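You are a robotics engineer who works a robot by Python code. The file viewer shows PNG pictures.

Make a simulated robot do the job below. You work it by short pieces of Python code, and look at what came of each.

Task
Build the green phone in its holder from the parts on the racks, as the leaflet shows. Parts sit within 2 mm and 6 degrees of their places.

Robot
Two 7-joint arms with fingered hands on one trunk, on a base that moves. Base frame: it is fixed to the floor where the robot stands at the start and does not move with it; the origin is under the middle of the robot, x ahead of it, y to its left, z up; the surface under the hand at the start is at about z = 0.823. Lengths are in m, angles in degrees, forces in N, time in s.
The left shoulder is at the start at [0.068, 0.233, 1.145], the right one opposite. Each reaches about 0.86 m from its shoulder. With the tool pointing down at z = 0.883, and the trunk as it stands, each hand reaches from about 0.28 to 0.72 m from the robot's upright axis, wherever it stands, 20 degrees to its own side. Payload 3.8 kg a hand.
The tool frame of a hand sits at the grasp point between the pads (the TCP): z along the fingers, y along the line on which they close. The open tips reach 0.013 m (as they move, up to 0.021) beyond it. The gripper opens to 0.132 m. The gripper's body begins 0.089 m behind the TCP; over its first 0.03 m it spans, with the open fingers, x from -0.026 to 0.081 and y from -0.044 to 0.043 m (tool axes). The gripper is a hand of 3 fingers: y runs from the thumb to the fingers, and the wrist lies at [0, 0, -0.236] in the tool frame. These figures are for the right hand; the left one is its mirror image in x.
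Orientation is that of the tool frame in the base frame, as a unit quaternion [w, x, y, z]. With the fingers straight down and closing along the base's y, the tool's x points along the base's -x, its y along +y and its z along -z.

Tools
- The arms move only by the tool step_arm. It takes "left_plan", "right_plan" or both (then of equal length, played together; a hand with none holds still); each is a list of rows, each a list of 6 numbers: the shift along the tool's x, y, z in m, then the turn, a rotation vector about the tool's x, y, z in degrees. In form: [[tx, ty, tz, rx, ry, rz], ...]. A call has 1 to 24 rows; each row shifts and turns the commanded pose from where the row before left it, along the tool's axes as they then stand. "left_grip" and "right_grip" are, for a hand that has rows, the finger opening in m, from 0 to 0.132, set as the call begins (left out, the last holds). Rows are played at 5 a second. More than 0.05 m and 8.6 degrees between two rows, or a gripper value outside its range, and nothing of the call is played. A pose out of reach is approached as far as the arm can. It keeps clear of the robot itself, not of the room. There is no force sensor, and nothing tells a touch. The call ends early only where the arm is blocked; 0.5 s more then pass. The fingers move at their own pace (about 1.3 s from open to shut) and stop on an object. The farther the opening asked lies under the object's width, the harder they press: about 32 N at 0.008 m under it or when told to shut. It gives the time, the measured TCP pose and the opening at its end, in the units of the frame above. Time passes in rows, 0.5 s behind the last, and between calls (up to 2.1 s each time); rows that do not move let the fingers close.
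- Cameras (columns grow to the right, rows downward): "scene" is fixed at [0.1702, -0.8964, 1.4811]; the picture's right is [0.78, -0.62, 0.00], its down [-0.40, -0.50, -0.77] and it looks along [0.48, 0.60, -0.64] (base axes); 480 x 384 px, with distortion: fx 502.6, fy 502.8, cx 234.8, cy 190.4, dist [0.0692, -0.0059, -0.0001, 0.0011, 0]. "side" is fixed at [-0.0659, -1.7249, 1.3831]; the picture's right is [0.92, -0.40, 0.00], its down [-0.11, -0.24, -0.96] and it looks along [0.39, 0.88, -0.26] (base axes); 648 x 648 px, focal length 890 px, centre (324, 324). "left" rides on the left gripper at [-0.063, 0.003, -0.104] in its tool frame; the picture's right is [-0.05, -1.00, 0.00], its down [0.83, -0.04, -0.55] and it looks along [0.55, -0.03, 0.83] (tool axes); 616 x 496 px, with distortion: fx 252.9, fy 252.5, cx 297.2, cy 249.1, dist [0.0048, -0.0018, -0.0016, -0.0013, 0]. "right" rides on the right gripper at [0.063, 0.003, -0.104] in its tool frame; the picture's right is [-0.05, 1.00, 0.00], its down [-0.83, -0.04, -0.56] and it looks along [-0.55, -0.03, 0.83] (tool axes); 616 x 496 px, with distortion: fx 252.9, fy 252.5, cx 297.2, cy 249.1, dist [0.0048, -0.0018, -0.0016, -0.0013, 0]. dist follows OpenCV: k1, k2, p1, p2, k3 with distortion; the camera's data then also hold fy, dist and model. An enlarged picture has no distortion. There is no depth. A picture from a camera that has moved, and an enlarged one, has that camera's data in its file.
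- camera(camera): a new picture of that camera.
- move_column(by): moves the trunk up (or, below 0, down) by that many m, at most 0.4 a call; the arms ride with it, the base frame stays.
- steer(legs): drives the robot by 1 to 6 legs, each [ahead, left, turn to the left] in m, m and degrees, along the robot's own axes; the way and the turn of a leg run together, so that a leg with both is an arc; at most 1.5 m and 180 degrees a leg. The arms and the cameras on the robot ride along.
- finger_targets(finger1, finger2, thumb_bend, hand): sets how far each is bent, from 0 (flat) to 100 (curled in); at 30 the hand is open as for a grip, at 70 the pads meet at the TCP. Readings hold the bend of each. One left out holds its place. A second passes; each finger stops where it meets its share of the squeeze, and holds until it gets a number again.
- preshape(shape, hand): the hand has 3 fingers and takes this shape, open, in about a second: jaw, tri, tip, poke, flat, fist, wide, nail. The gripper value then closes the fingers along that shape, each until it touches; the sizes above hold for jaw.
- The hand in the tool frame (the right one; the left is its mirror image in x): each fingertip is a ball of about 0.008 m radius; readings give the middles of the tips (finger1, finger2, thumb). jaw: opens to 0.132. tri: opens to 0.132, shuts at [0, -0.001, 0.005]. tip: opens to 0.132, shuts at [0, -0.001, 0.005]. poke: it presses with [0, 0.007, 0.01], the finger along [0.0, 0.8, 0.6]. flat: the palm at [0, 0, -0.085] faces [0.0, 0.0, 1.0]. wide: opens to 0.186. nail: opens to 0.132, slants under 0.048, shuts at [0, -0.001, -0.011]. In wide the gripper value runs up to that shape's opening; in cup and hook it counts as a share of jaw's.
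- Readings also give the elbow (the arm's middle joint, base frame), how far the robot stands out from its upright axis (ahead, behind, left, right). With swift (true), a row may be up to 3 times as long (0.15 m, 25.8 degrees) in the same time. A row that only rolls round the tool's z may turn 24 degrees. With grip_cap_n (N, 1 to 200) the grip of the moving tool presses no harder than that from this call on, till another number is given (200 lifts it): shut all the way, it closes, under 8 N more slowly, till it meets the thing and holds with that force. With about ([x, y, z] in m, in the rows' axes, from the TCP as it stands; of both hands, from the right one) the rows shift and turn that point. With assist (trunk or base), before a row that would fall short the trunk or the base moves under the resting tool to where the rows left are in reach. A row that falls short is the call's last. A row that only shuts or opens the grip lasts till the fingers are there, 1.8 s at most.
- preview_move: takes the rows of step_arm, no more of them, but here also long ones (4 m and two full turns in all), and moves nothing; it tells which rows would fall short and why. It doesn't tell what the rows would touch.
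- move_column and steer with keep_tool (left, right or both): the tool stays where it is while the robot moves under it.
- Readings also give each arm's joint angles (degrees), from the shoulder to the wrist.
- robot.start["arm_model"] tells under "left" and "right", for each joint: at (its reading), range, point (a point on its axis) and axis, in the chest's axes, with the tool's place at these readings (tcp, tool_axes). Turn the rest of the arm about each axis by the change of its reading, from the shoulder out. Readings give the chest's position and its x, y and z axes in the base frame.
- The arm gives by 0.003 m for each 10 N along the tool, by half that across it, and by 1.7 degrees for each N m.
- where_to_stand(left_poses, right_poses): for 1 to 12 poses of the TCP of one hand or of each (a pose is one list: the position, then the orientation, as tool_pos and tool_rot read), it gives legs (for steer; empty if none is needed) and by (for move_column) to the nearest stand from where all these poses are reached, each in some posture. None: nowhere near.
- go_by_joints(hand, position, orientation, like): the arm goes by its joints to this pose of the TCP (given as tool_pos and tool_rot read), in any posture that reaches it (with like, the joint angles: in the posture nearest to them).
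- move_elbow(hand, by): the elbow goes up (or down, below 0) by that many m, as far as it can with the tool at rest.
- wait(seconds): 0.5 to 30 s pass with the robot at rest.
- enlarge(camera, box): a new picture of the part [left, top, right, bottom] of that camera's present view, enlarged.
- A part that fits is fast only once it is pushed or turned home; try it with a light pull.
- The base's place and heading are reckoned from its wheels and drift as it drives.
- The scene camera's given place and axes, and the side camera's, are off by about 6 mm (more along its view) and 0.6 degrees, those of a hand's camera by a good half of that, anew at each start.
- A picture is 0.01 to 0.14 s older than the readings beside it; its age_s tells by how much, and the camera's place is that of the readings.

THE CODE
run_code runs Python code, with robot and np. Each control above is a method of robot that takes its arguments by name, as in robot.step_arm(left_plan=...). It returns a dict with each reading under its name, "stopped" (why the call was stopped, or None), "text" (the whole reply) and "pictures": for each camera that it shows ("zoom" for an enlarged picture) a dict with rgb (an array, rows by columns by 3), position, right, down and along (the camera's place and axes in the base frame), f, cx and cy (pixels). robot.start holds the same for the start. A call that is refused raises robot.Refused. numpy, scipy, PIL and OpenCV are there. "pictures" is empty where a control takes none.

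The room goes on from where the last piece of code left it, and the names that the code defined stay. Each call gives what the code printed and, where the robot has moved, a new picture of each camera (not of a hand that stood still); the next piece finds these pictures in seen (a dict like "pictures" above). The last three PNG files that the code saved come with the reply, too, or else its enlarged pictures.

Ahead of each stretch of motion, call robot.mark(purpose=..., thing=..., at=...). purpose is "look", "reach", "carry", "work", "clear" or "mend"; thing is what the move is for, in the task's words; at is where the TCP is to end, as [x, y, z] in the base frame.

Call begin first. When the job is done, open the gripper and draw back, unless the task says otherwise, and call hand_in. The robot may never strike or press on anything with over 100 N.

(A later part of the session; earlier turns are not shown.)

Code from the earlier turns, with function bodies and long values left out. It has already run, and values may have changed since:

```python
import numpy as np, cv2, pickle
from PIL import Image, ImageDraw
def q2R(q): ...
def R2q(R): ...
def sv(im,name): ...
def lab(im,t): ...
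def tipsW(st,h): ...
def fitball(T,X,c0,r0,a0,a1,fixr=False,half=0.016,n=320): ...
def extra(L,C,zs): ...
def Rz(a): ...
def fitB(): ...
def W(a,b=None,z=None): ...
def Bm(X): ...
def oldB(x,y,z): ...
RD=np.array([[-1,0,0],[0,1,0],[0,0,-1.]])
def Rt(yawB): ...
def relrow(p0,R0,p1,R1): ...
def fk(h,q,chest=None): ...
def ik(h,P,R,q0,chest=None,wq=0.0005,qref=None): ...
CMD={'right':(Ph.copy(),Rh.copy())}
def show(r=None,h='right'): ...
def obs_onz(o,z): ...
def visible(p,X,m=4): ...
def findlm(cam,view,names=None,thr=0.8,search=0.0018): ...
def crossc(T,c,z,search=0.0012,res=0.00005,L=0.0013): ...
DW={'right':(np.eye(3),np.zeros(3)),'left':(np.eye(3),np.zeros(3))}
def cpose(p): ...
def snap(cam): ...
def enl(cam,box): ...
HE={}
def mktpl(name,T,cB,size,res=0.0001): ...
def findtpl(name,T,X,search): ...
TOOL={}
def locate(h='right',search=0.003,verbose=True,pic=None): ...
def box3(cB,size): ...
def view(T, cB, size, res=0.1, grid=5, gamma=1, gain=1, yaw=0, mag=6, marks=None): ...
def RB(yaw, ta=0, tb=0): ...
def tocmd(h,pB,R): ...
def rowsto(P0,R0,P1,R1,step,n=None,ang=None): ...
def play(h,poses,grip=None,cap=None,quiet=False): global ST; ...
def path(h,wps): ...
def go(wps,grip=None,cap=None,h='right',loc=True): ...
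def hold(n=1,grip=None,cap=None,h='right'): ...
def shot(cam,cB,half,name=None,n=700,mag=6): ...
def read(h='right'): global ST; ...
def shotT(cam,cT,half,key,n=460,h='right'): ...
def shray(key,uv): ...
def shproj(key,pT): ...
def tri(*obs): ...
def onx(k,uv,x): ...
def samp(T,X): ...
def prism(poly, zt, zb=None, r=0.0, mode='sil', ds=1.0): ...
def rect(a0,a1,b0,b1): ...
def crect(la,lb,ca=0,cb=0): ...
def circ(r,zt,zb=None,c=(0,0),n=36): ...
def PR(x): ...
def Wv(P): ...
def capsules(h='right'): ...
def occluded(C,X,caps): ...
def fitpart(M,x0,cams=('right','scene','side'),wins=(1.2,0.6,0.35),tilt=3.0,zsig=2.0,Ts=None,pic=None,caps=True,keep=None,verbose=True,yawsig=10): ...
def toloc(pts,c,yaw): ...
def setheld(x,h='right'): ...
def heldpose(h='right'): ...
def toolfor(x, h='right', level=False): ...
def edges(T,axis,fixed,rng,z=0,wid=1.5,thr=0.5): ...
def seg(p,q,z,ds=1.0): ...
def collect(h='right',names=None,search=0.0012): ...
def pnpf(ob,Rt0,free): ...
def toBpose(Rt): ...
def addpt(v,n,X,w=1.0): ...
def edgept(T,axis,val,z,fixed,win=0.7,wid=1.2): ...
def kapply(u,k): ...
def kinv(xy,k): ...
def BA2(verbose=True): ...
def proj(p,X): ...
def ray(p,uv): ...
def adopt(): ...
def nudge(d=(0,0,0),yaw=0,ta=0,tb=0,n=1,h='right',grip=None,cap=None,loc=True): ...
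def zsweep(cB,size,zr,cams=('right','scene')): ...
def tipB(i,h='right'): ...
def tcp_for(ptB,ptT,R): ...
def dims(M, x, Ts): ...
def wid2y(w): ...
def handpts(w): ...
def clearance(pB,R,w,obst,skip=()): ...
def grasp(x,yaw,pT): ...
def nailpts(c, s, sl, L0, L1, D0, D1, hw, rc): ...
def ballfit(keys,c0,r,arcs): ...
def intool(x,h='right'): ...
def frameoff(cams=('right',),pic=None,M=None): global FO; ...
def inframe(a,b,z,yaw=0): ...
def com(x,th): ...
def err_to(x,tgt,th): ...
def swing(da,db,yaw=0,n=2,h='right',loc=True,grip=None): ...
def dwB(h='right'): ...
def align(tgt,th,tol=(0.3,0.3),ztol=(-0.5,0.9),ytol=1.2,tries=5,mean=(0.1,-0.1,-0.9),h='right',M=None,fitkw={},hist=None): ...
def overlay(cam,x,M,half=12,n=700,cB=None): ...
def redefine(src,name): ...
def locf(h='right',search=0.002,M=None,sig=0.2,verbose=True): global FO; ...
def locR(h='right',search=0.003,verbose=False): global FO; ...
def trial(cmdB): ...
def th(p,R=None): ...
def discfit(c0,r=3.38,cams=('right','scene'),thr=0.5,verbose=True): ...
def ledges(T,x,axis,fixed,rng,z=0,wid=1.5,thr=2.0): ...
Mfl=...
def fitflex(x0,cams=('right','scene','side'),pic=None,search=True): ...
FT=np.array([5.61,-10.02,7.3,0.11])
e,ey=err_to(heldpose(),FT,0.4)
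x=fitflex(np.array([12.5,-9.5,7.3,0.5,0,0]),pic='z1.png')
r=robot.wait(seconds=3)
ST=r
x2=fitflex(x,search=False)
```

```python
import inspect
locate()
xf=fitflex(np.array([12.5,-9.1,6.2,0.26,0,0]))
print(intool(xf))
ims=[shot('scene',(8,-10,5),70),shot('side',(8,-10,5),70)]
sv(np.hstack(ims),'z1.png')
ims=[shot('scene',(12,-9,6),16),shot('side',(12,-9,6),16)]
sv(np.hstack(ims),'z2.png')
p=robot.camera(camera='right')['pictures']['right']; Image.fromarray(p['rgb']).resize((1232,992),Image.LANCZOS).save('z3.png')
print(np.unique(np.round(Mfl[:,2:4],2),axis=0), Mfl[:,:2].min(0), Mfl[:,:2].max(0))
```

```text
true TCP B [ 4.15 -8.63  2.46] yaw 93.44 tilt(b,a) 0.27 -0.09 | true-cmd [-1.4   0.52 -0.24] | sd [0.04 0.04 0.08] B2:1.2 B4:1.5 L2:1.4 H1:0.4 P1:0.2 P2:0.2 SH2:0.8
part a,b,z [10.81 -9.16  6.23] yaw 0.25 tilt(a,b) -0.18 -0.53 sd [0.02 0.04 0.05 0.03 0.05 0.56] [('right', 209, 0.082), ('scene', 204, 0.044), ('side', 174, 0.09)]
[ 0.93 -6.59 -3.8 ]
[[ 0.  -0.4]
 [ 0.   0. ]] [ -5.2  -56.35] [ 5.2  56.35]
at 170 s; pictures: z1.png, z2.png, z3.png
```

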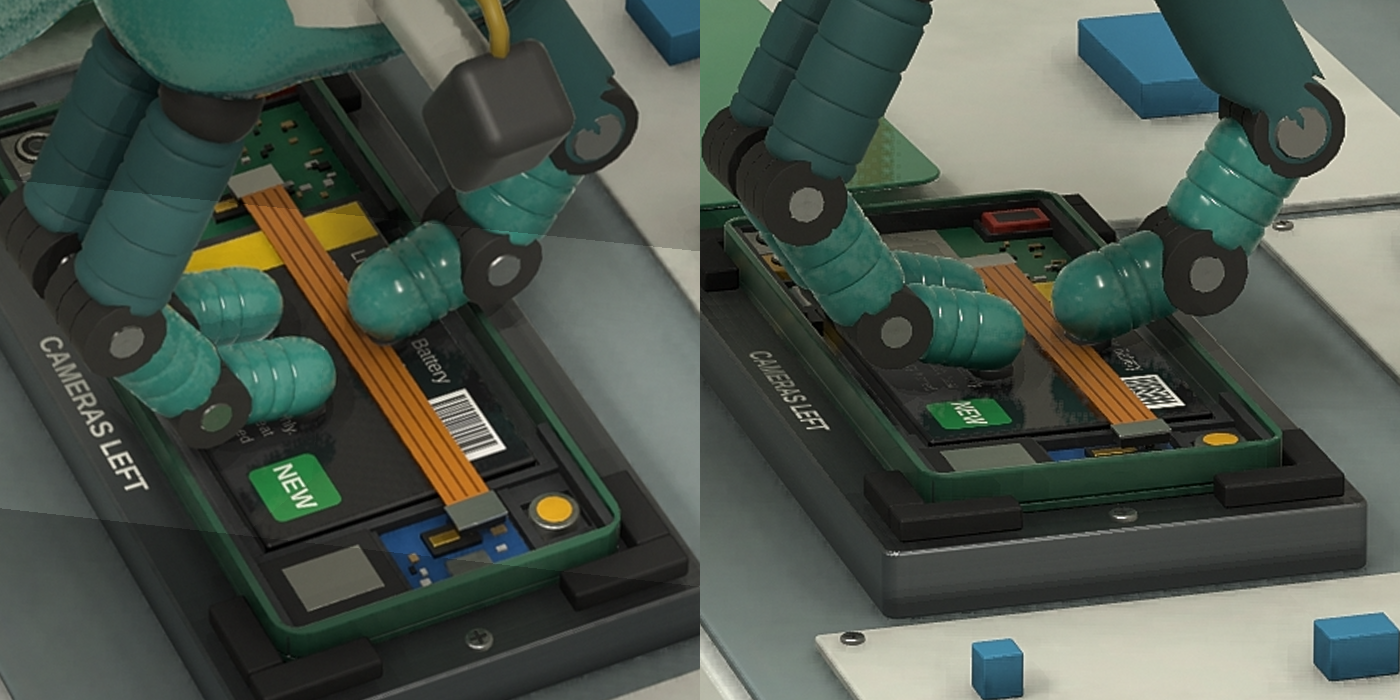

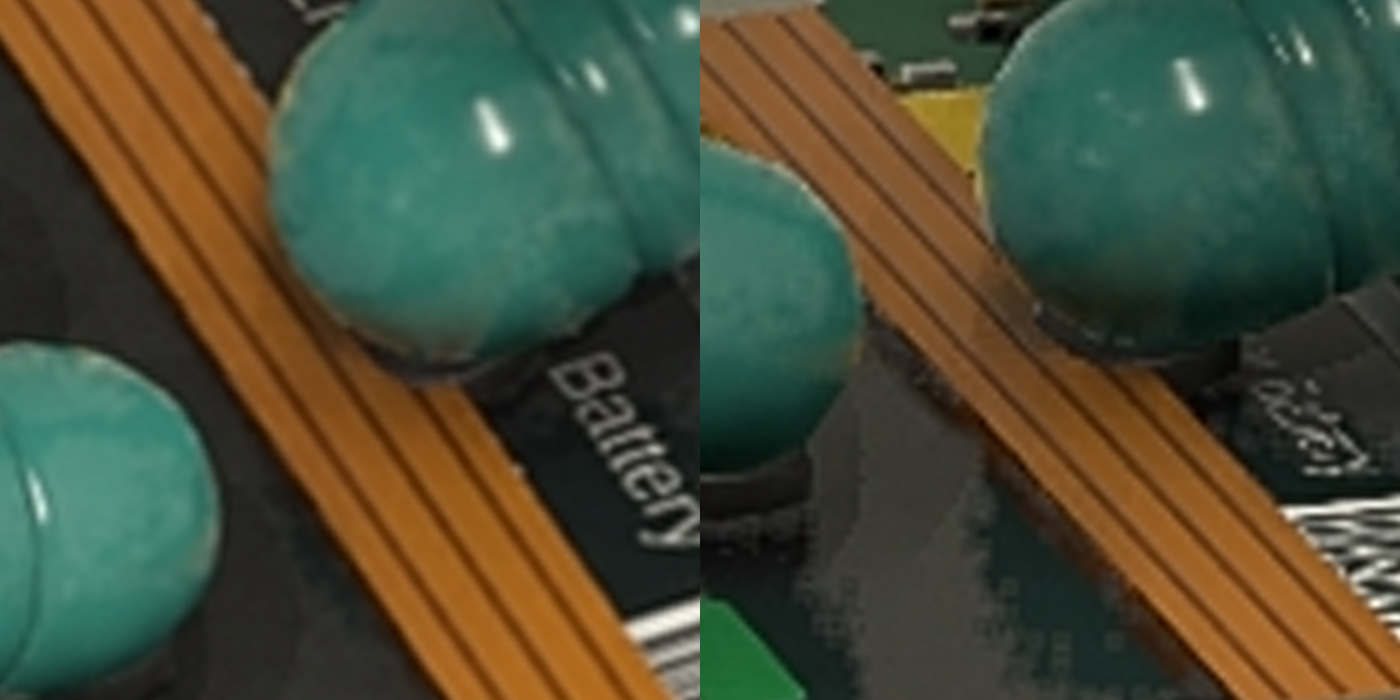

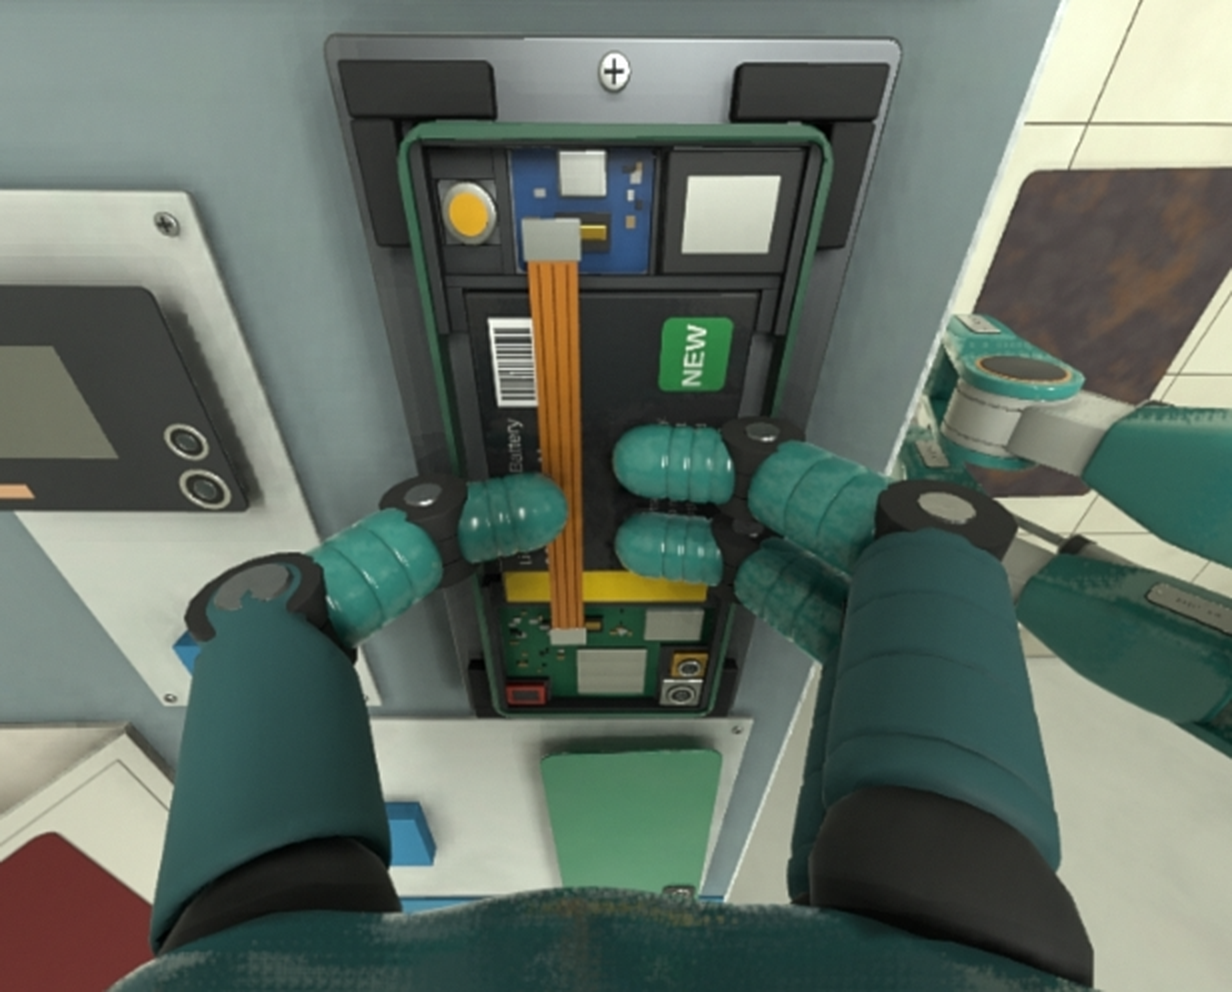

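```python
print(np.unique(np.round(Mfl[:,[0,4,5]],2),axis=0)[:60].tolist())
xs=[]
for a0 in (10.8,12.5):
    xx=fitflex(np.array([a0,-9.1,6.2,0.26,0,0]),search=False); xs.append(xx)
for k,xx in enumerate(xs):
    ims=[overlay('scene',xx,Mfl,12,460,cB=(11,-62,6)),overlay('right',xx,Mfl,12,460,cB=(11,-62,6)),overlay('side',xx,Mfl,12,460,cB=(11,-62,6))]
    ims2=[overlay('scene',xx,Mfl,12,460,cB=(11,44,6)),overlay('right',xx,Mfl,12,460,cB=(11,44,6)),overlay('side',xx,Mfl,12,460,cB=(11,44,6))]
    sv(np.vstack([np.hstack(ims),np.hstack(ims2)]),'z%d.png'%(k+1))
```

```text
[[-5.2, -1.0, -0.0], [-4.65, -1.0, -0.0], [-4.6, 0.0, -1.0], [-4.6, 0.0, 1.0], [-3.94, 0.0, -1.0], [-3.94, 0.0, 1.0], [-3.29, 0.0, -1.0], [-3.29, 0.0, 1.0], [-2.63, 0.0, -1.0], [-2.63, 0.0, 1.0], [-1.97, 0.0, -1.0], [-1.97, 0.0, 1.0], [-1.31, 0.0, -1.0], [-1.31, 0.0, 1.0], [-0.66, 0.0, -1.0], [-0.66, 0.0, 1.0], [0.0, 0.0, -1.0], [0.0, 0.0, 1.0], [0.66, 0.0, -1.0], [0.66, 0.0, 1.0], [1.31, 0.0, -1.0], [1.31, 0.0, 1.0], [1.97, 0.0, -1.0], [1.97, 0.0, 1.0], [2.63, 0.0, -1.0], [2.63, 0.0, 1.0], [3.29, 0.0, -1.0], [3.29, 0.0, 1.0], [3.94, 0.0, -1.0], [3.94, 0.0, 1.0], [4.6, 0.0, -1.0], [4.6, 0.0, 1.0], [4.65, 1.0, -0.0], [5.2, 1.0, -0.0]]
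part a,b,z [10.81 -9.16  6.24] yaw 0.26 tilt(a,b) -0.17 -0.46 sd [0.02 0.04 0.05 0.03 0.05 0.57] [('right', 209, 0.071), ('scene', 204, 0.042), ('side', 172, 0.096)]
part a,b,z [12.51 -9.12  6.21] yaw 0.22 tilt(a,b) -0.16 -0.77 sd [0.02 0.04 0.05 0.04 0.05 0.75] [('right', 138, 0.037), ('scene', 165, 0.053), ('side', 169, 0.144)]
at 170 s; pictures: z1.png, z2.png
```

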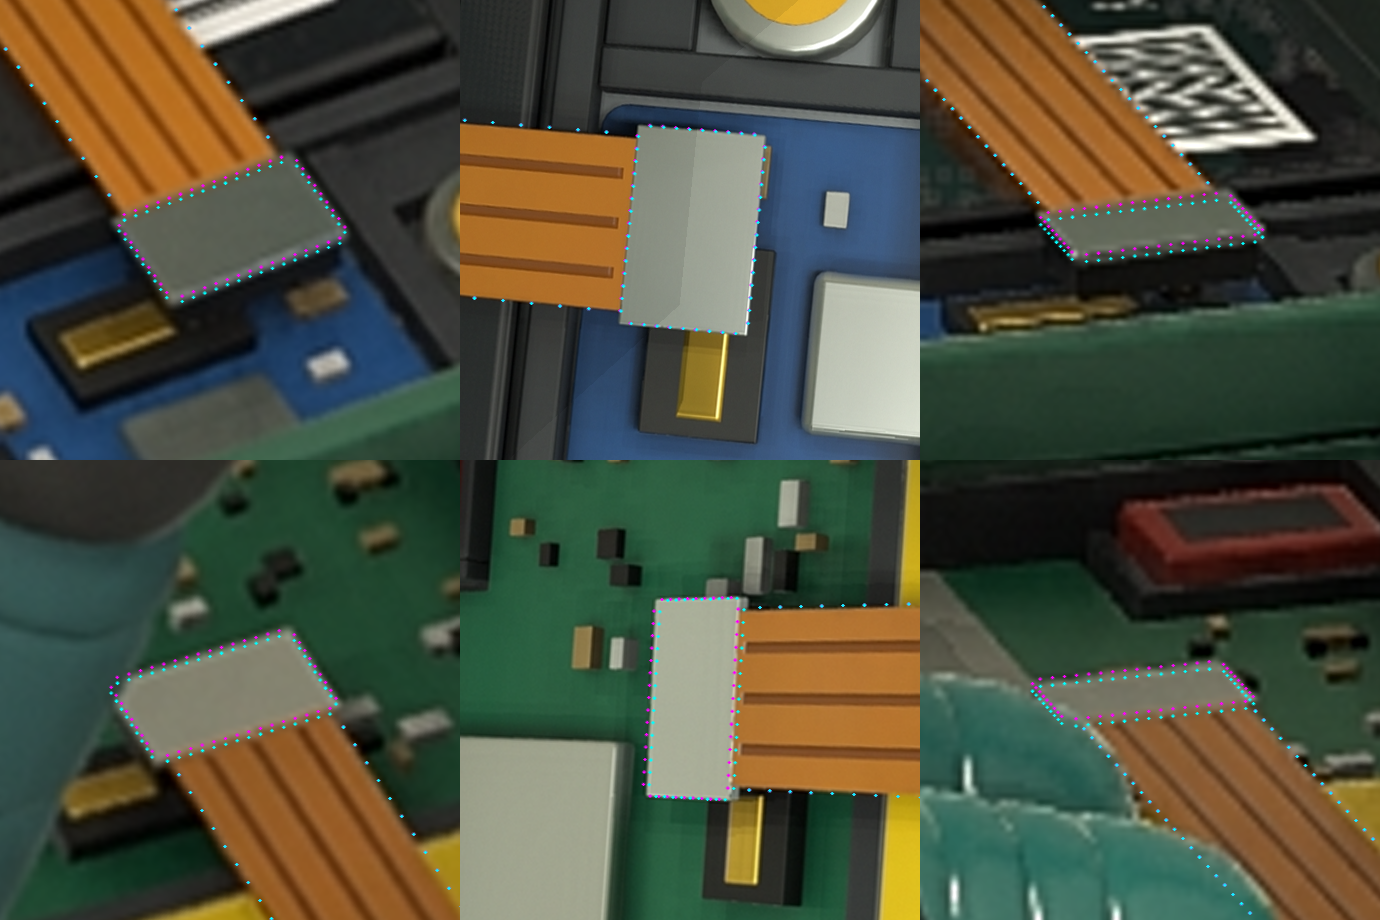

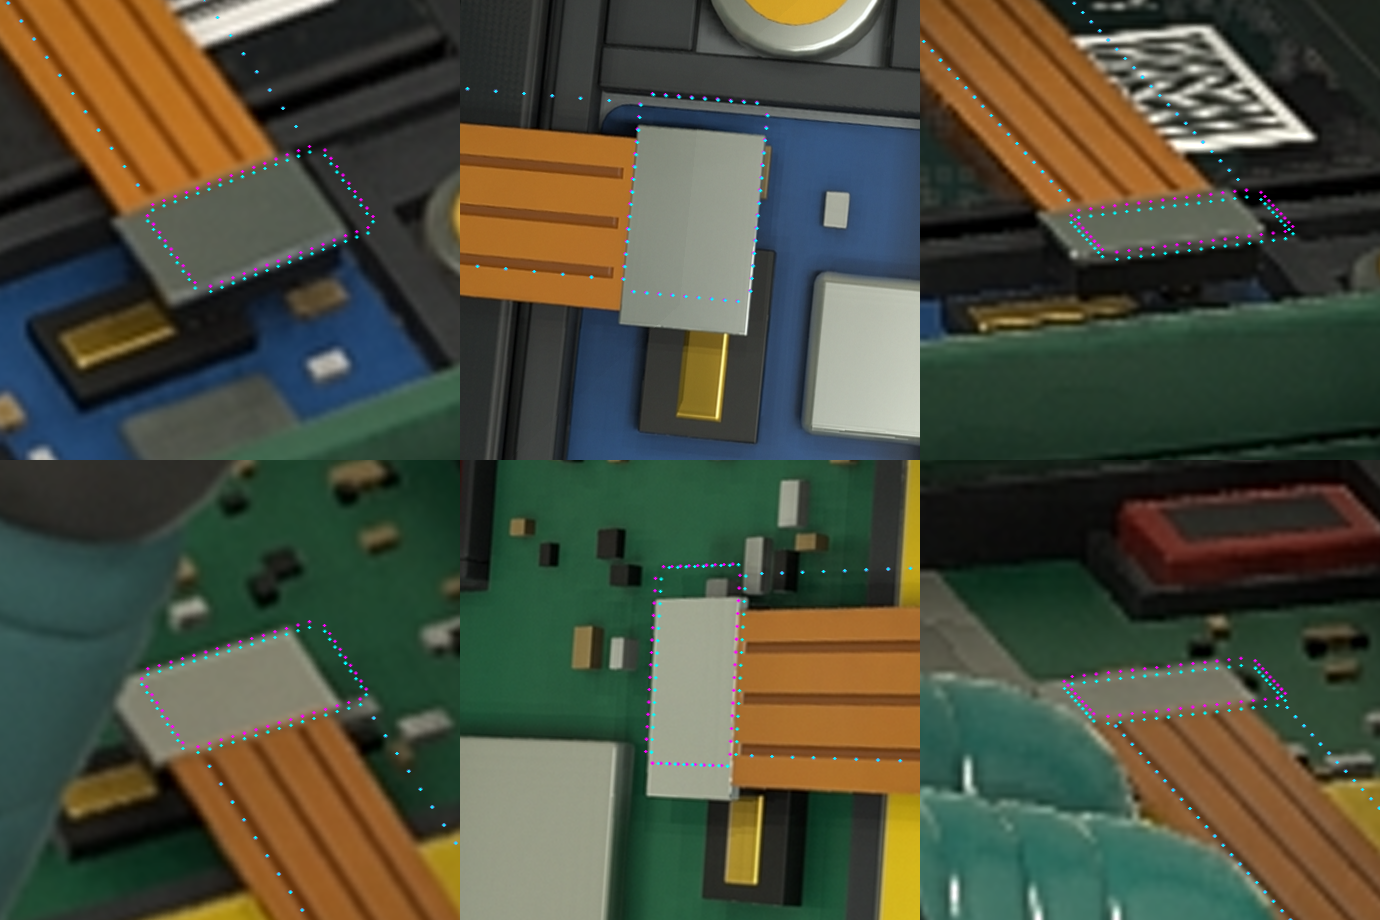

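```python
xf=xs[0]
def gam(im,g=0.5): return (255*(im/255.)**g).astype(np.uint8)
ims=[gam(shot('scene',(9,-62,4),10)),gam(shot('side',(9,-62,4),10))]
sv(np.hstack(ims),'z1.png')
ims=[gam(shot('scene',(9,43,4),10)),gam(shot('right',(9,43,4),10))]
sv(np.hstack(ims),'z2.png')
ims=[gam(shot('right',(14,-9,6),10)),gam(shot('side',(14,-9,6),8))]
sv(np.hstack(ims),'z3.png')
print(ST['right_fingertips'], ST['right_grip'] if 'right_grip' in ST else [k for k in ST])
```

```text
[[0.0121, 0.0134, -0.0115], [-0.0116, 0.0135, -0.0107], [-0.0002, -0.0138, -0.0109]] ['stopped', 'text', 't', 'left_tool_pos', 'left_tool_rot', 'left_width', 'left_shape', 'left_bend', 'left_fingertips', 'left_joint angles', 'left_elbow', 'right_tool_pos', 'right_tool_rot', 'right_width', 'right_shape', 'right_bend', 'right_fingertips', 'right_joint angles', 'right_elbow', 'trunk travel left (down, up)', 'robot x, y, heading', 'stands out', 'chest position', 'chest axes', 'pictures']
at 170 s; pictures: z1.png, z2.png, z3.png
```

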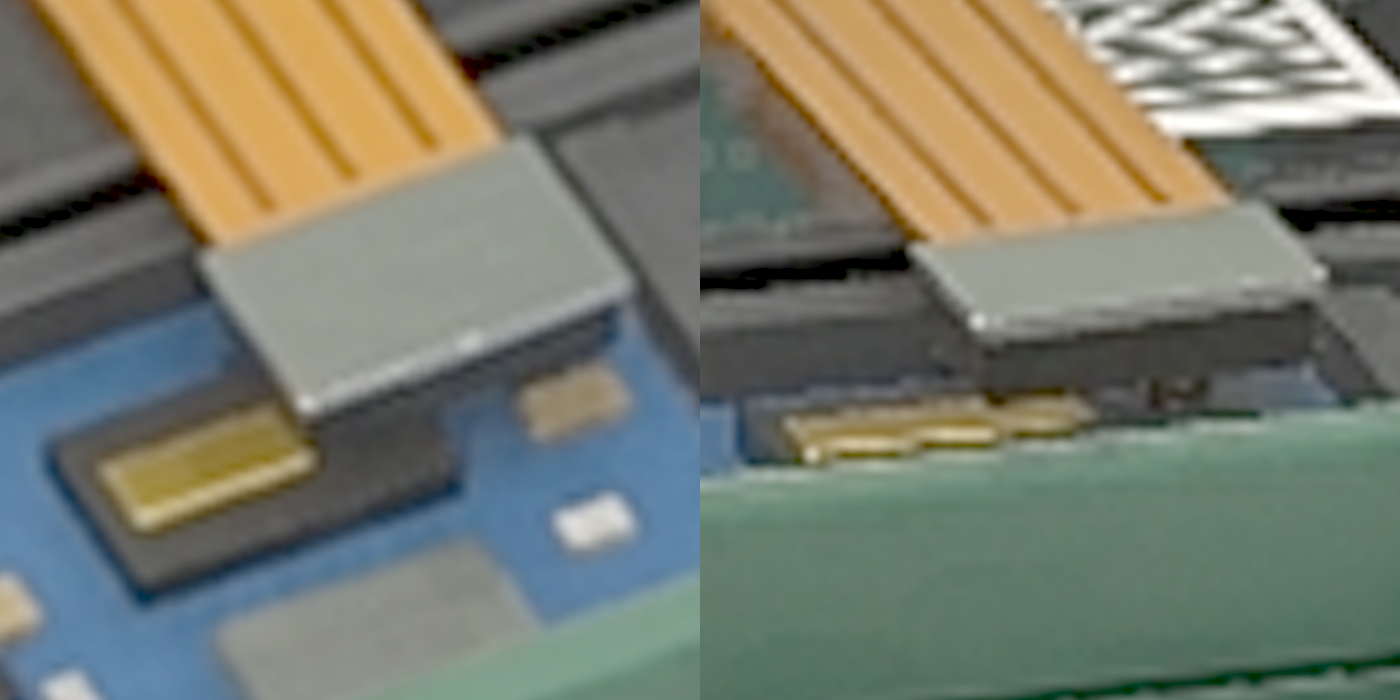

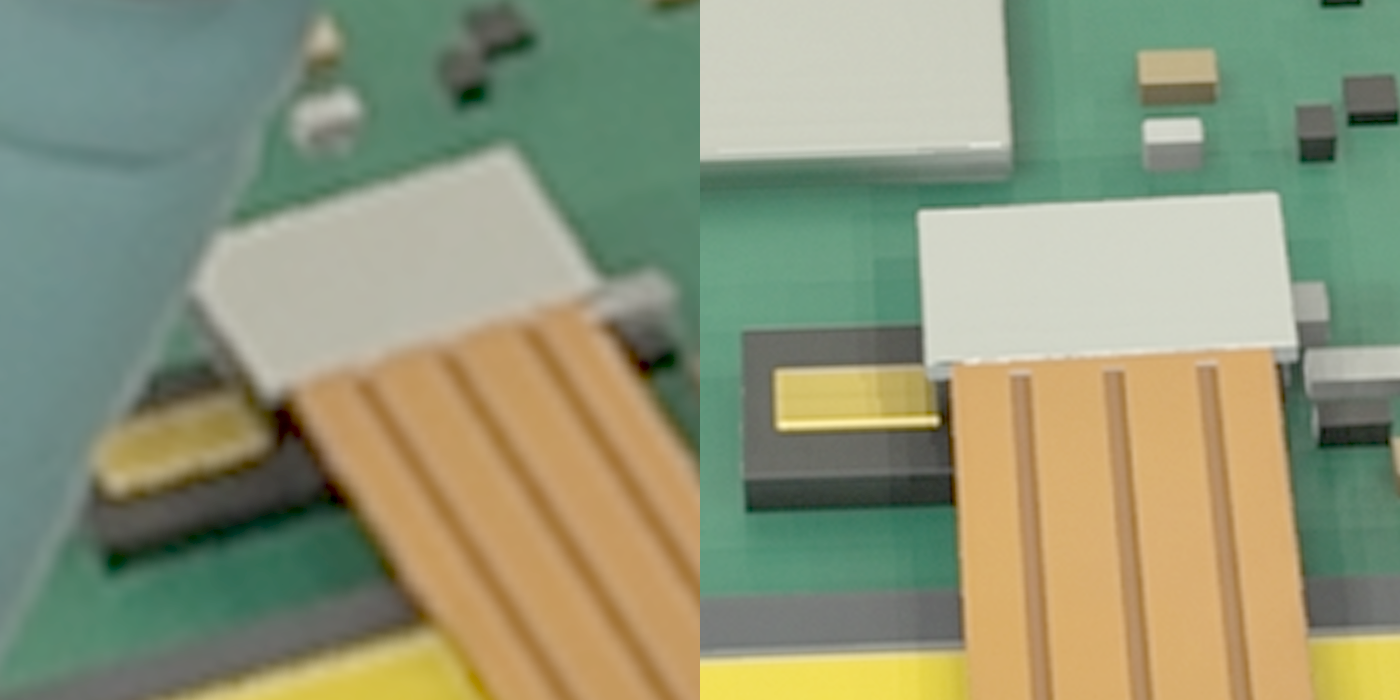

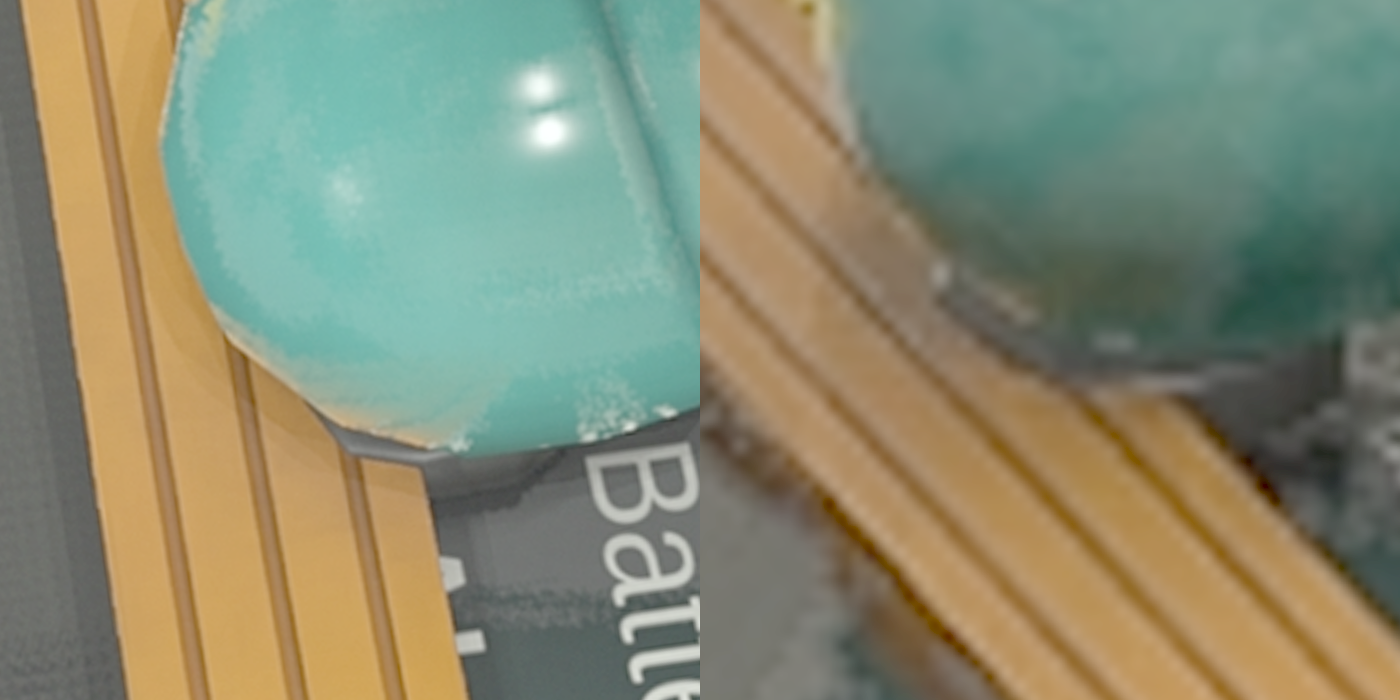

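```python
redefine('''
def fitflex(x0,cams=('right','scene','side'),pic=None,search=True,verbose=True):
    best=None; x0=np.array(x0,float)
    Ts={c:grab(c,Wv(np.array([[i*14,j*62,k] for i in(-1,0,1) for j in(-1,-.5,0,.5,1) for k in(-4,3)])@PR(x0).T+x0[:3])) for c in cams}
    cands=[(0,0)] if not search else [(da,dy) for da in (0,-1.2,1.2,-2.4,2.4,-3.6,3.6) for dy in ((0,) if search==1 else (0,-1.3,1.3,-2.6,2.6))]
    for da,dy in cands:
        xx=fitpart(Mfl,x0+[da,0,0,dy,0,0],Ts=Ts,tilt=3,zsig=0.7,wins=(1.0,0.5,0.3),verbose=False)
        R=PR(xx); sc=sum((np.abs(((L@R.T+xx[:3]-Y)*m).sum(1))<0.18).sum() for c,L,Y,m,sg in LASTD)
        if best is None or sc>best[0]: best=(sc,xx)
    return fitpart(Mfl,best[1],Ts=Ts,tilt=3,zsig=0.7,wins=(0.5,0.3),pic=pic,verbose=verbose)
''','fitflex')
ST=robot.wait(seconds=2); print(ST['t'], ST['right_fingertips'])
locate(); xf2=fitflex(xf); print(intool(xf2))
ims=[gam(shot('right',(14,-9,6),10)),gam(shot('side',(14,-9,6),8))]
sv(np.hstack(ims),'z3.png')
```

```text
172.4 [[0.0121, 0.0134, -0.0115], [-0.0116, 0.0135, -0.0107], [0.0004, -0.0139, -0.0116]]
true TCP B [ 4.14 -8.63  2.46] yaw 93.44 tilt(b,a) 0.28 -0.10 | true-cmd [-1.41  0.52 -0.24] | sd [0.04 0.04 0.08] B2:1.2 B4:1.6 L2:1.3 H1:0.3 P1:0.4 P2:0.6 SH2:0.7
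part a,b,z [10.6  -9.17  7.07] yaw 0.26 tilt(a,b) -0.24 0.41 sd [0.02 0.04 0.05 0.03 0.05 0.54] [('right', 210, 0.067), ('scene', 204, 0.054), ('side', 188, 0.087)]
[ 0.94 -6.39 -4.65]
at 172 s; pictures: scene, side, z3.png
```

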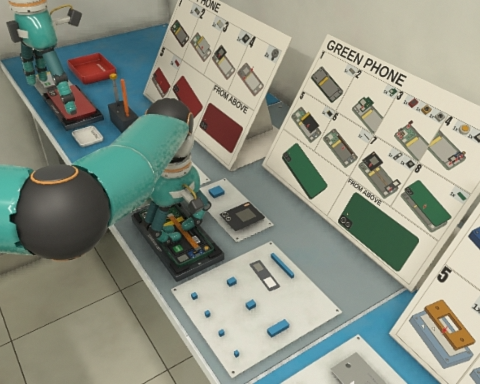

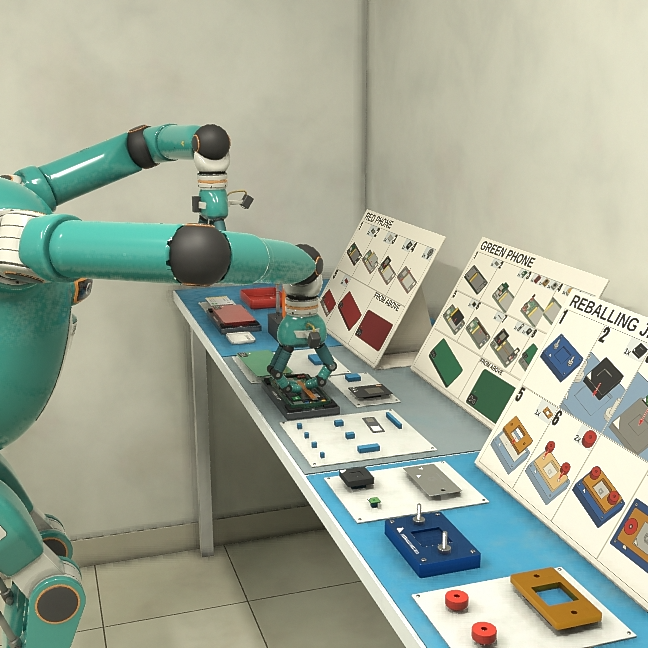

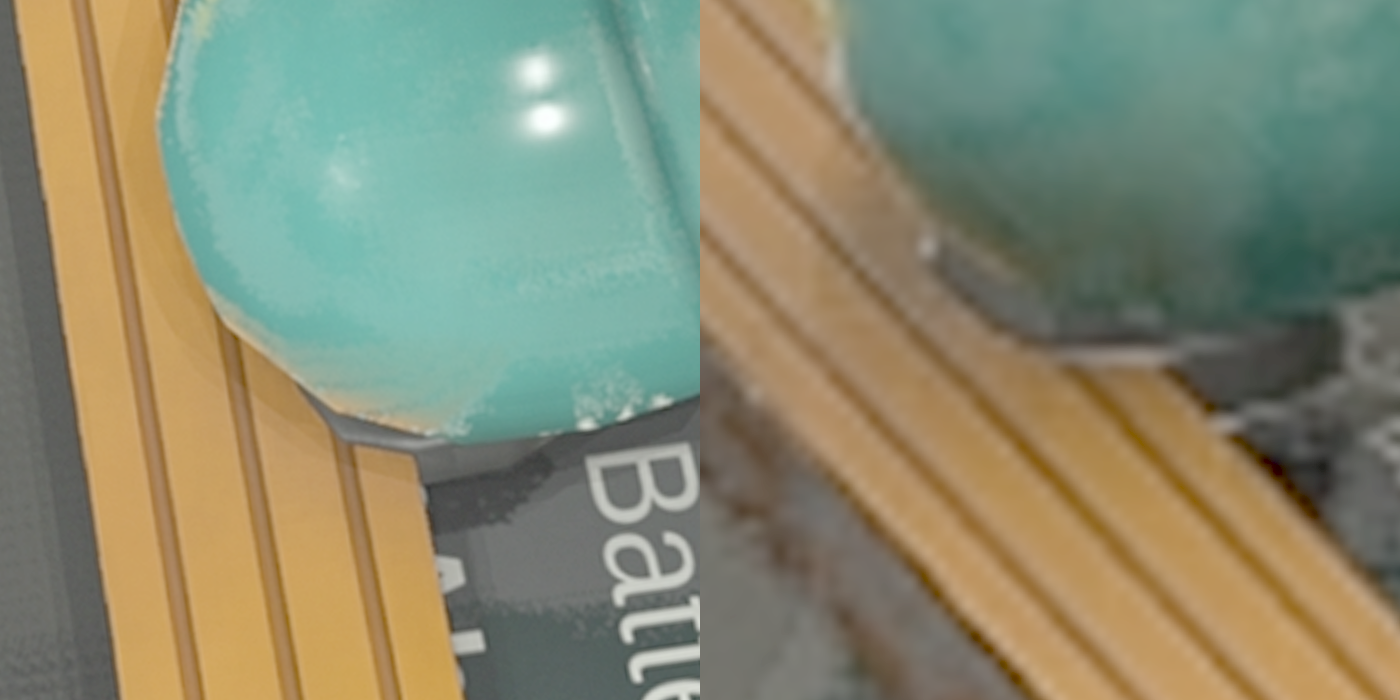

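```python
print(HE.keys(), CMD.keys(), DW.keys(), TOOL.keys())
print(HE['left'], HE['right'])
print(ST['left_tool_pos'],ST['left_tool_rot'],ST['left_fingertips'],ST['left_joint angles'],ST['left_width'])
print(Bm(CMD['left'][0]), dwB('left'))
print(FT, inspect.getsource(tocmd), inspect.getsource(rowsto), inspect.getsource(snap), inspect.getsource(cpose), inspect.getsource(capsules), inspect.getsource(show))
robot.mark(purpose='mend',thing='flex cable',at=[float(v) for v in W((-1.0,-9.5,2.5))])
nudge((-5.1,-0.9,0),n=3)
xf=fitflex(xf2+[-5.1,-0.9,-0.4,0,0,0]); print(intool(xf), ST['right_fingertips'])
```

```text
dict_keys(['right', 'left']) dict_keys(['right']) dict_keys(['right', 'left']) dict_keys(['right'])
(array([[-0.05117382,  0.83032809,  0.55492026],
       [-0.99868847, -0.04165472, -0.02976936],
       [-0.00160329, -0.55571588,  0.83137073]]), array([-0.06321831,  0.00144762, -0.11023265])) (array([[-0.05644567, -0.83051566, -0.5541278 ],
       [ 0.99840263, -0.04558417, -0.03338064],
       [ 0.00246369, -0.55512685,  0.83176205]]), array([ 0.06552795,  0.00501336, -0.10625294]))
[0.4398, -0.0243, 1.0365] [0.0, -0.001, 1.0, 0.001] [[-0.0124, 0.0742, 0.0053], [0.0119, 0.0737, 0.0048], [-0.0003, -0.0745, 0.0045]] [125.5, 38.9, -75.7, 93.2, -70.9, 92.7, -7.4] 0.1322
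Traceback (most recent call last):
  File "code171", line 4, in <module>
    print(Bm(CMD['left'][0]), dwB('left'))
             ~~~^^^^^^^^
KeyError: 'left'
at 172 s; pictures: none, as the robot has not moved
```

```python
print(DW['left'], FT)
robot.mark(purpose='mend',thing='flex cable',at=[float(v) for v in W((-1.0,-9.5,2.5))])
nudge((-5.1,-0.9,0),n=3)
xf=fitflex(xf2+[-5.1,-0.9,-0.4,0,0,0]); print(intool(xf), ST['right_fingertips'])
```

```text
(array([[1., 0., 0.],
       [0., 1., 0.],
       [0., 0., 1.]]), array([0., 0., 0.])) [  5.61 -10.02   7.3    0.11]
t 173.3 stop None B [-2.12 -9.76  3.55] cmd [  0.45 -10.05   2.7 ] roterr [-0.16  0.    0.19] w 0.0104 bend [72.0, 72.0, 57.0] tips [[0.0121, 0.0134, -0.0115], [-0.0116, 0.0135, -0.0107], [0.0004, -0.0139, -0.0116]] q [90.0, 76.9, -76.6, 99.6, -88.3, 77.0, 45.8] chest [0.0237, 0.0006, 1.1274]
true TCP B [-1.48 -9.52  1.67] yaw 93.43 tilt(b,a) 0.25 -0.10 | true-cmd [-1.93  0.53 -1.03] | sd [0.04 0.04 0.08] B2:1.3 B4:0.8 L2:1.6 H1:0.9 P1:0.3 P2:0.9 SH2:1.8
part a,b,z [  4.98 -10.07   6.29] yaw 0.26 tilt(a,b) -0.26 0.12 sd [0.02 0.03 0.04 0.03 0.04 0.53] [('right', 210, 0.063), ('scene', 207, 0.037), ('side', 189, 0.087)]
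[ 0.94 -6.4  -4.64] [[0.0121, 0.0134, -0.0115], [-0.0116, 0.0135, -0.0107], [0.0004, -0.0139, -0.0116]]
at 173 s; pictures: scene, right, side, 4168_zoom.png, 4170_zoom.png, 4172_zoom.png
```

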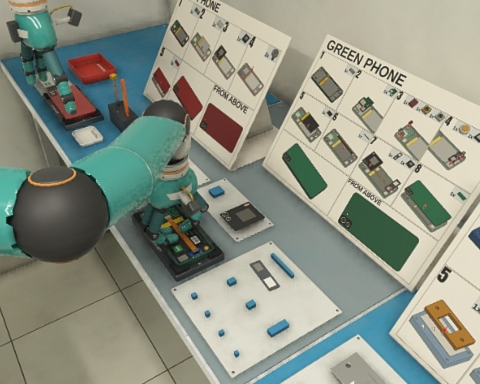

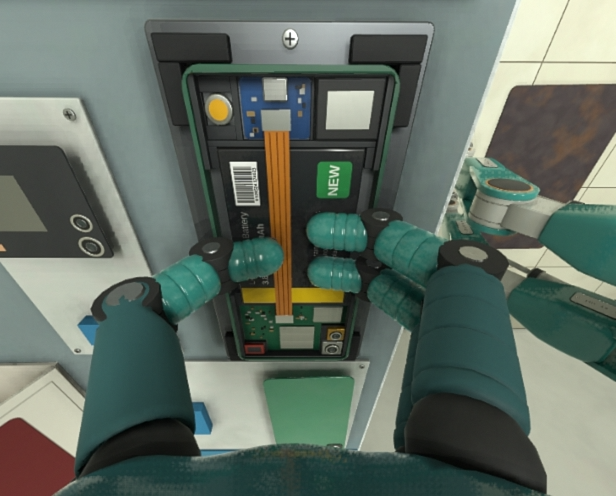

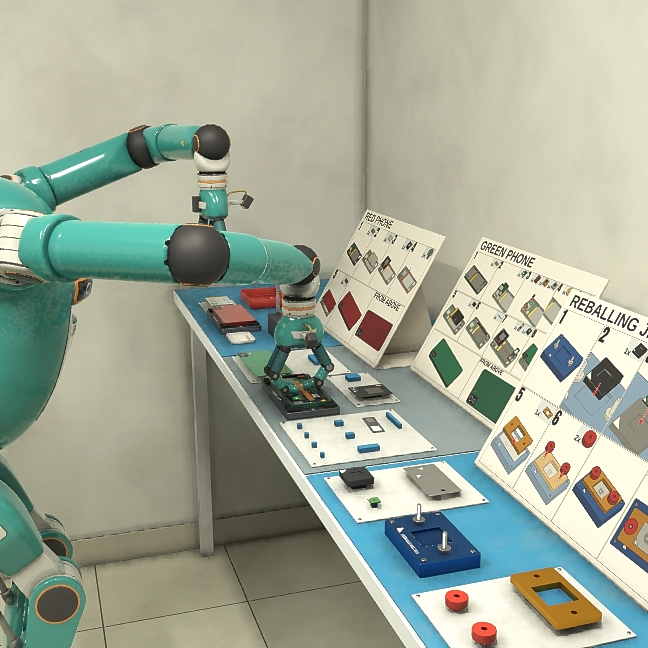

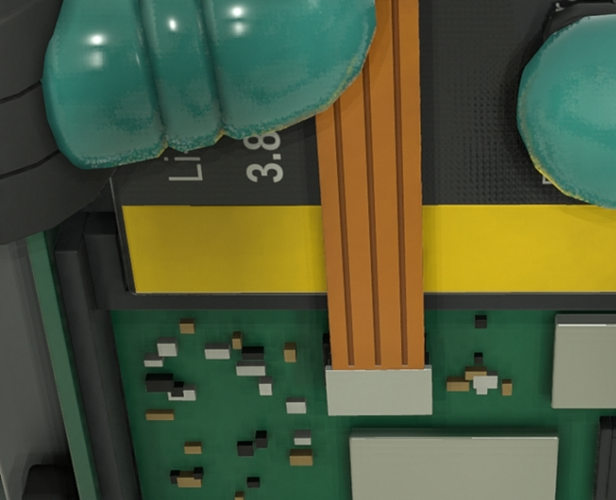

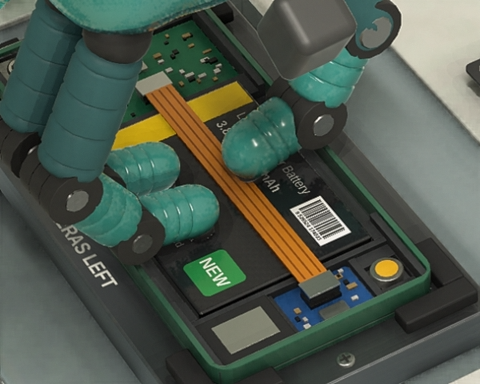

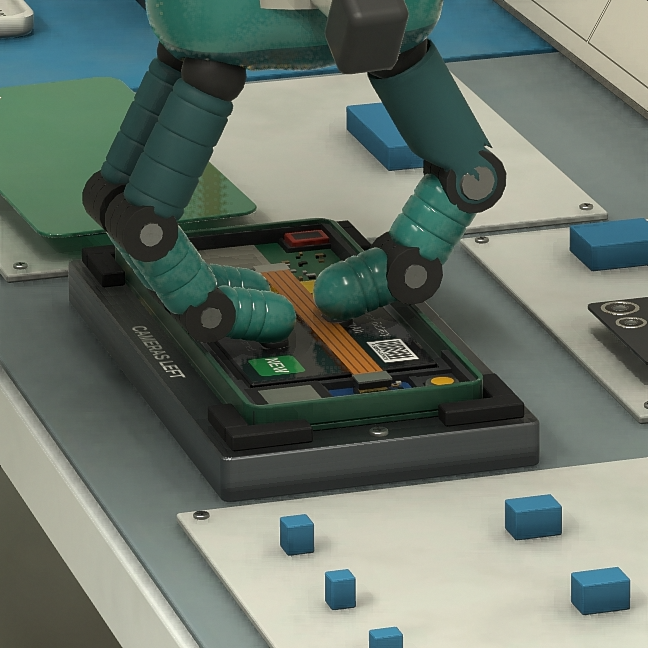

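```python
CMD['left']=(np.array(robot.start['left_tool_pos']),Rz(0)@RD)
print(robot.start['left_tool_pos'],robot.start['left_tool_rot'],np.round(q2R(robot.start['left_tool_rot']),4), ST['left_tool_pos'])
locate('left',search=0.006,pic='z1.png')
RL=RB(0,2,0); THL=np.array([0,-74.5,4.5])
pL=tcp_for((5.6,26,32),THL,RL); print(pL)
poses=path('left',[((-30,165,95),RB(2,1.3,0),45),((0,118,50),RL,30),(pL,RL,15),(tcp_for((5.6,20,10),THL,RL),RL,10)])
P,R=CMD['left']; rows=[]
for P1,R1 in poses: rows.append([float(v) for v in relrow(P,R,P1,R1)]); P,R=P1,R1
r=robot.preview_move(left_plan=rows); print(r['text'])
p=robot.camera(camera='left')['pictures']['left']; Image.fromarray(p['rgb']).resize((1232,992),Image.LANCZOS).save('z2.png')
```

```text
[0.4402, -0.0232, 1.0364] [0.0, -0.001, 1.0, 0.001] [[-1.    -0.002 -0.   ]
 [-0.002  1.     0.002]
 [-0.     0.002 -1.   ]] [0.4398, -0.0243, 1.0365]
true TCP B [-95.57 268.36 197.36] yaw 6.07 tilt(b,a) 0.03 0.13 | true-cmd [-0.11 -0.16  0.11] | sd [0.66 0.41 0.47] L1:0.3 L2:0.5 C1:0.2 C2:0.1 T1:0.4
[  5.6        100.29756888  39.09727123]
left hand would fall short: row 8, 9, 11 (row 8: the arm is stretched; short by 0.004 m and 0.0 degrees; the last pose is in reach with the trunk moved by -0.05 m; with assist the robot looks for a place from which the rows are in reach)
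left fingertips at the last pose, as now bent (base frame): [[0.542, -0.135, 0.854], [0.518, -0.133, 0.854], [0.514, -0.282, 0.85]]
at 173 s; pictures: scene, side, z1.png, z2.png
```

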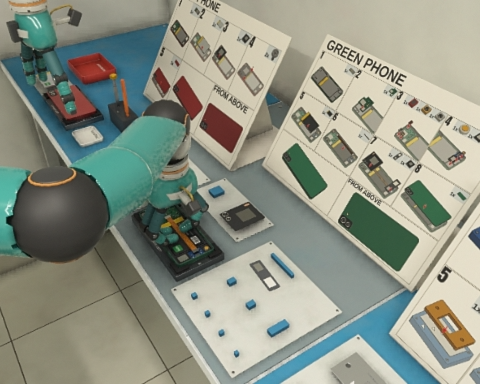

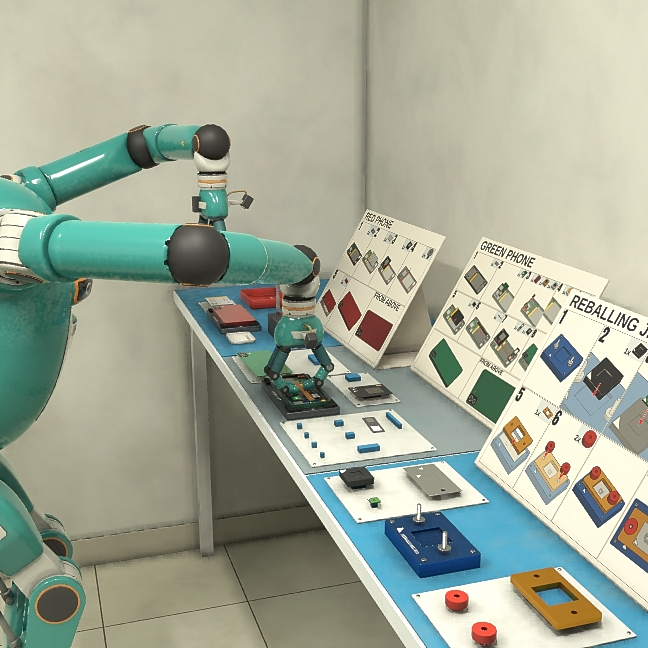

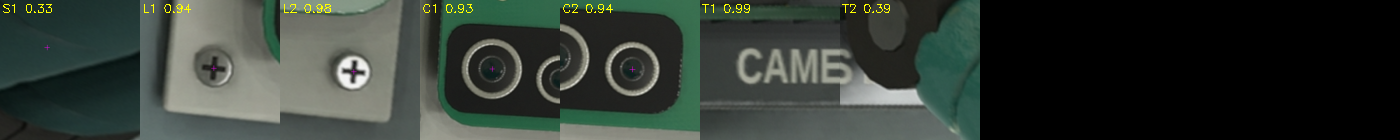

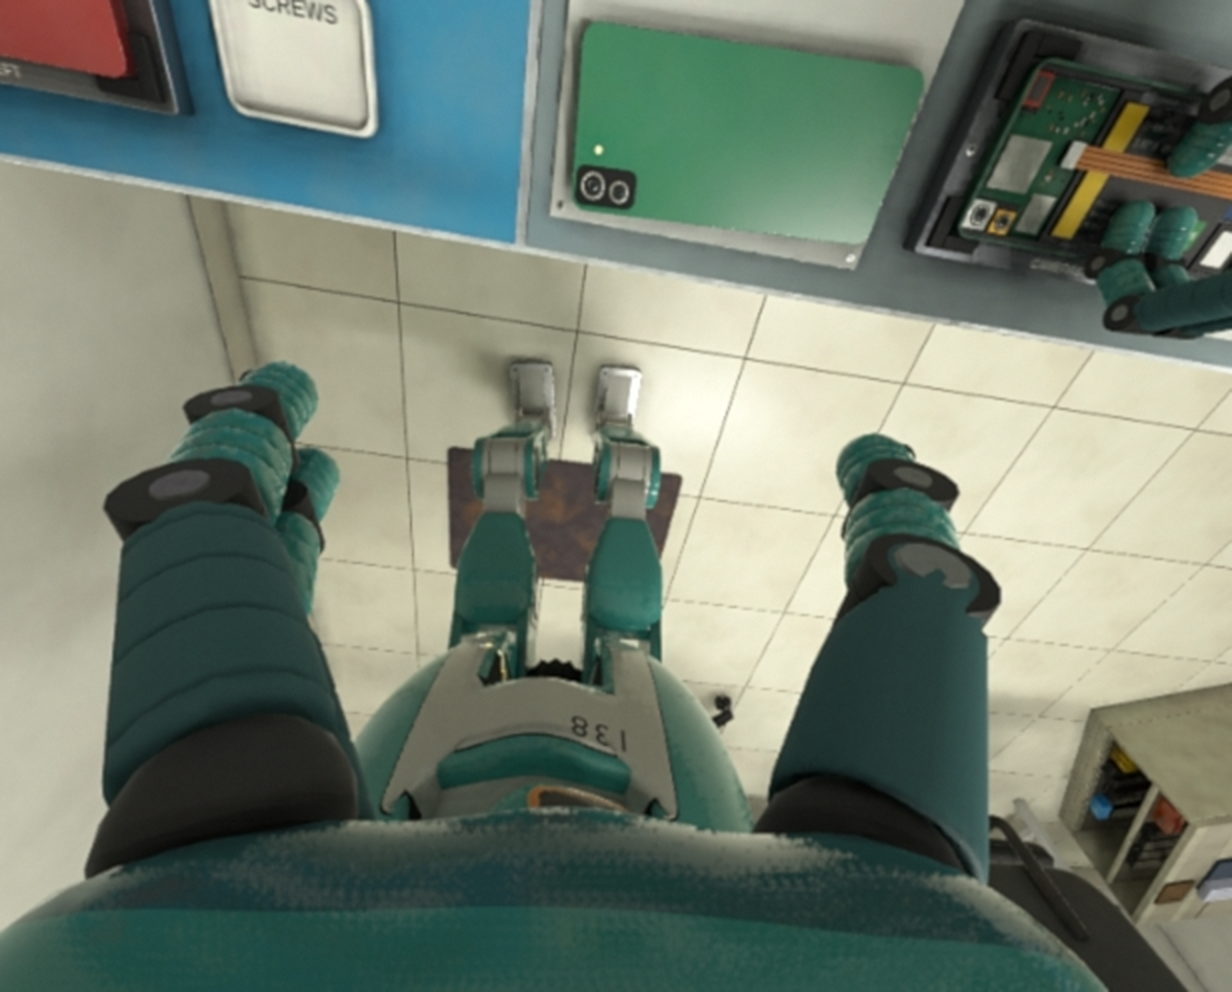

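```python
def prev(h,poses):
    P,R=CMD[h]; rows=[]
    for P1,R1 in poses: rows.append([float(v) for v in relrow(P,R,P1,R1)]); P,R=P1,R1
    return robot.preview_move(**{h+'_plan':rows})['text']
for yaw,ta,tb in [(35,0,0),(45,0,0),(45,-2,-3),(45,-4,-6),(55,-3,-6)]:
    R_=RB(yaw,ta,tb)
    poses=path('left',[(tcp_for((-5,50,50),THL,R_),R_,45),(tcp_for((5.6,20,10),THL,R_),R_,50),(tcp_for((5.6+21,20-21,10),THL,R_),R_,5)])
    print(yaw,ta,tb,len(poses),np.round(tcp_for((5.6,20,13),THL,R_),1),[np.round(tcp_for((5.6,20,13),THL-np.array(t),R_),1) for t in ((12,74,5),(-12,74,5))]); print('   ',prev('left',poses)[:230])
```

```text
35 0 0 13 [-37.1  81.   17.5] [array([-89.4, 134.8,  12.5]), array([-69.7, 148.5,  12.5])]
    left hand would fall short: row 11, 12, 13 (row 11: the arm is stretched; short by 0.005 m and 0.0 degrees; the last pose is in reach with the trunk moved by -0.2 m; with assist the robot looks for a place from which the rows are 
45 0 0 13 [-47.1  72.7  17.5] [array([-107.9,  116.5,   12.5]), array([-90.9, 133.5,  12.5])]
    left hand would fall short: row 11, 12, 13 (row 11: the arm is stretched; short by 0.006 m and 0.0 degrees; the last pose is in reach with the trunk moved by -0.2 m; with assist the robot looks for a place from which the rows are 
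45 -2 -3 13 [-47.2  72.8  12.9] [array([-107.6,  116.3,    3.2]), array([-90.7, 133.3,   3.5])]
    every row is in reach
left fingertips at the last pose, as now bent (base frame): [[0.449, -0.182, 0.84], [0.43, -0.197, 0.84], [0.533, -0.305, 0.85]]
45 -4 -6 14 [-47.1  72.7   8.3] [array([-106.9,  115.8,   -6.1]), array([-89.9, 132.8,  -5.5])]
    every row is in reach
left fingertips at the last pose, as now bent (base frame): [[0.45, -0.182, 0.831], [0.431, -0.198, 0.83], [0.533, -0.305, 0.85]]
55 -3 -6 14 [-55.4  62.7   8.9] [array([-122. ,   94.9,   -4.9]), array([-108.2,  114.5,   -4.5])]
    every row is in reach
left fingertips at the last pose, as now bent (base frame): [[0.43, -0.199, 0.832], [0.414, -0.217, 0.831], [0.533, -0.305, 0.85]]
at 173 s; pictures: scene, side
```

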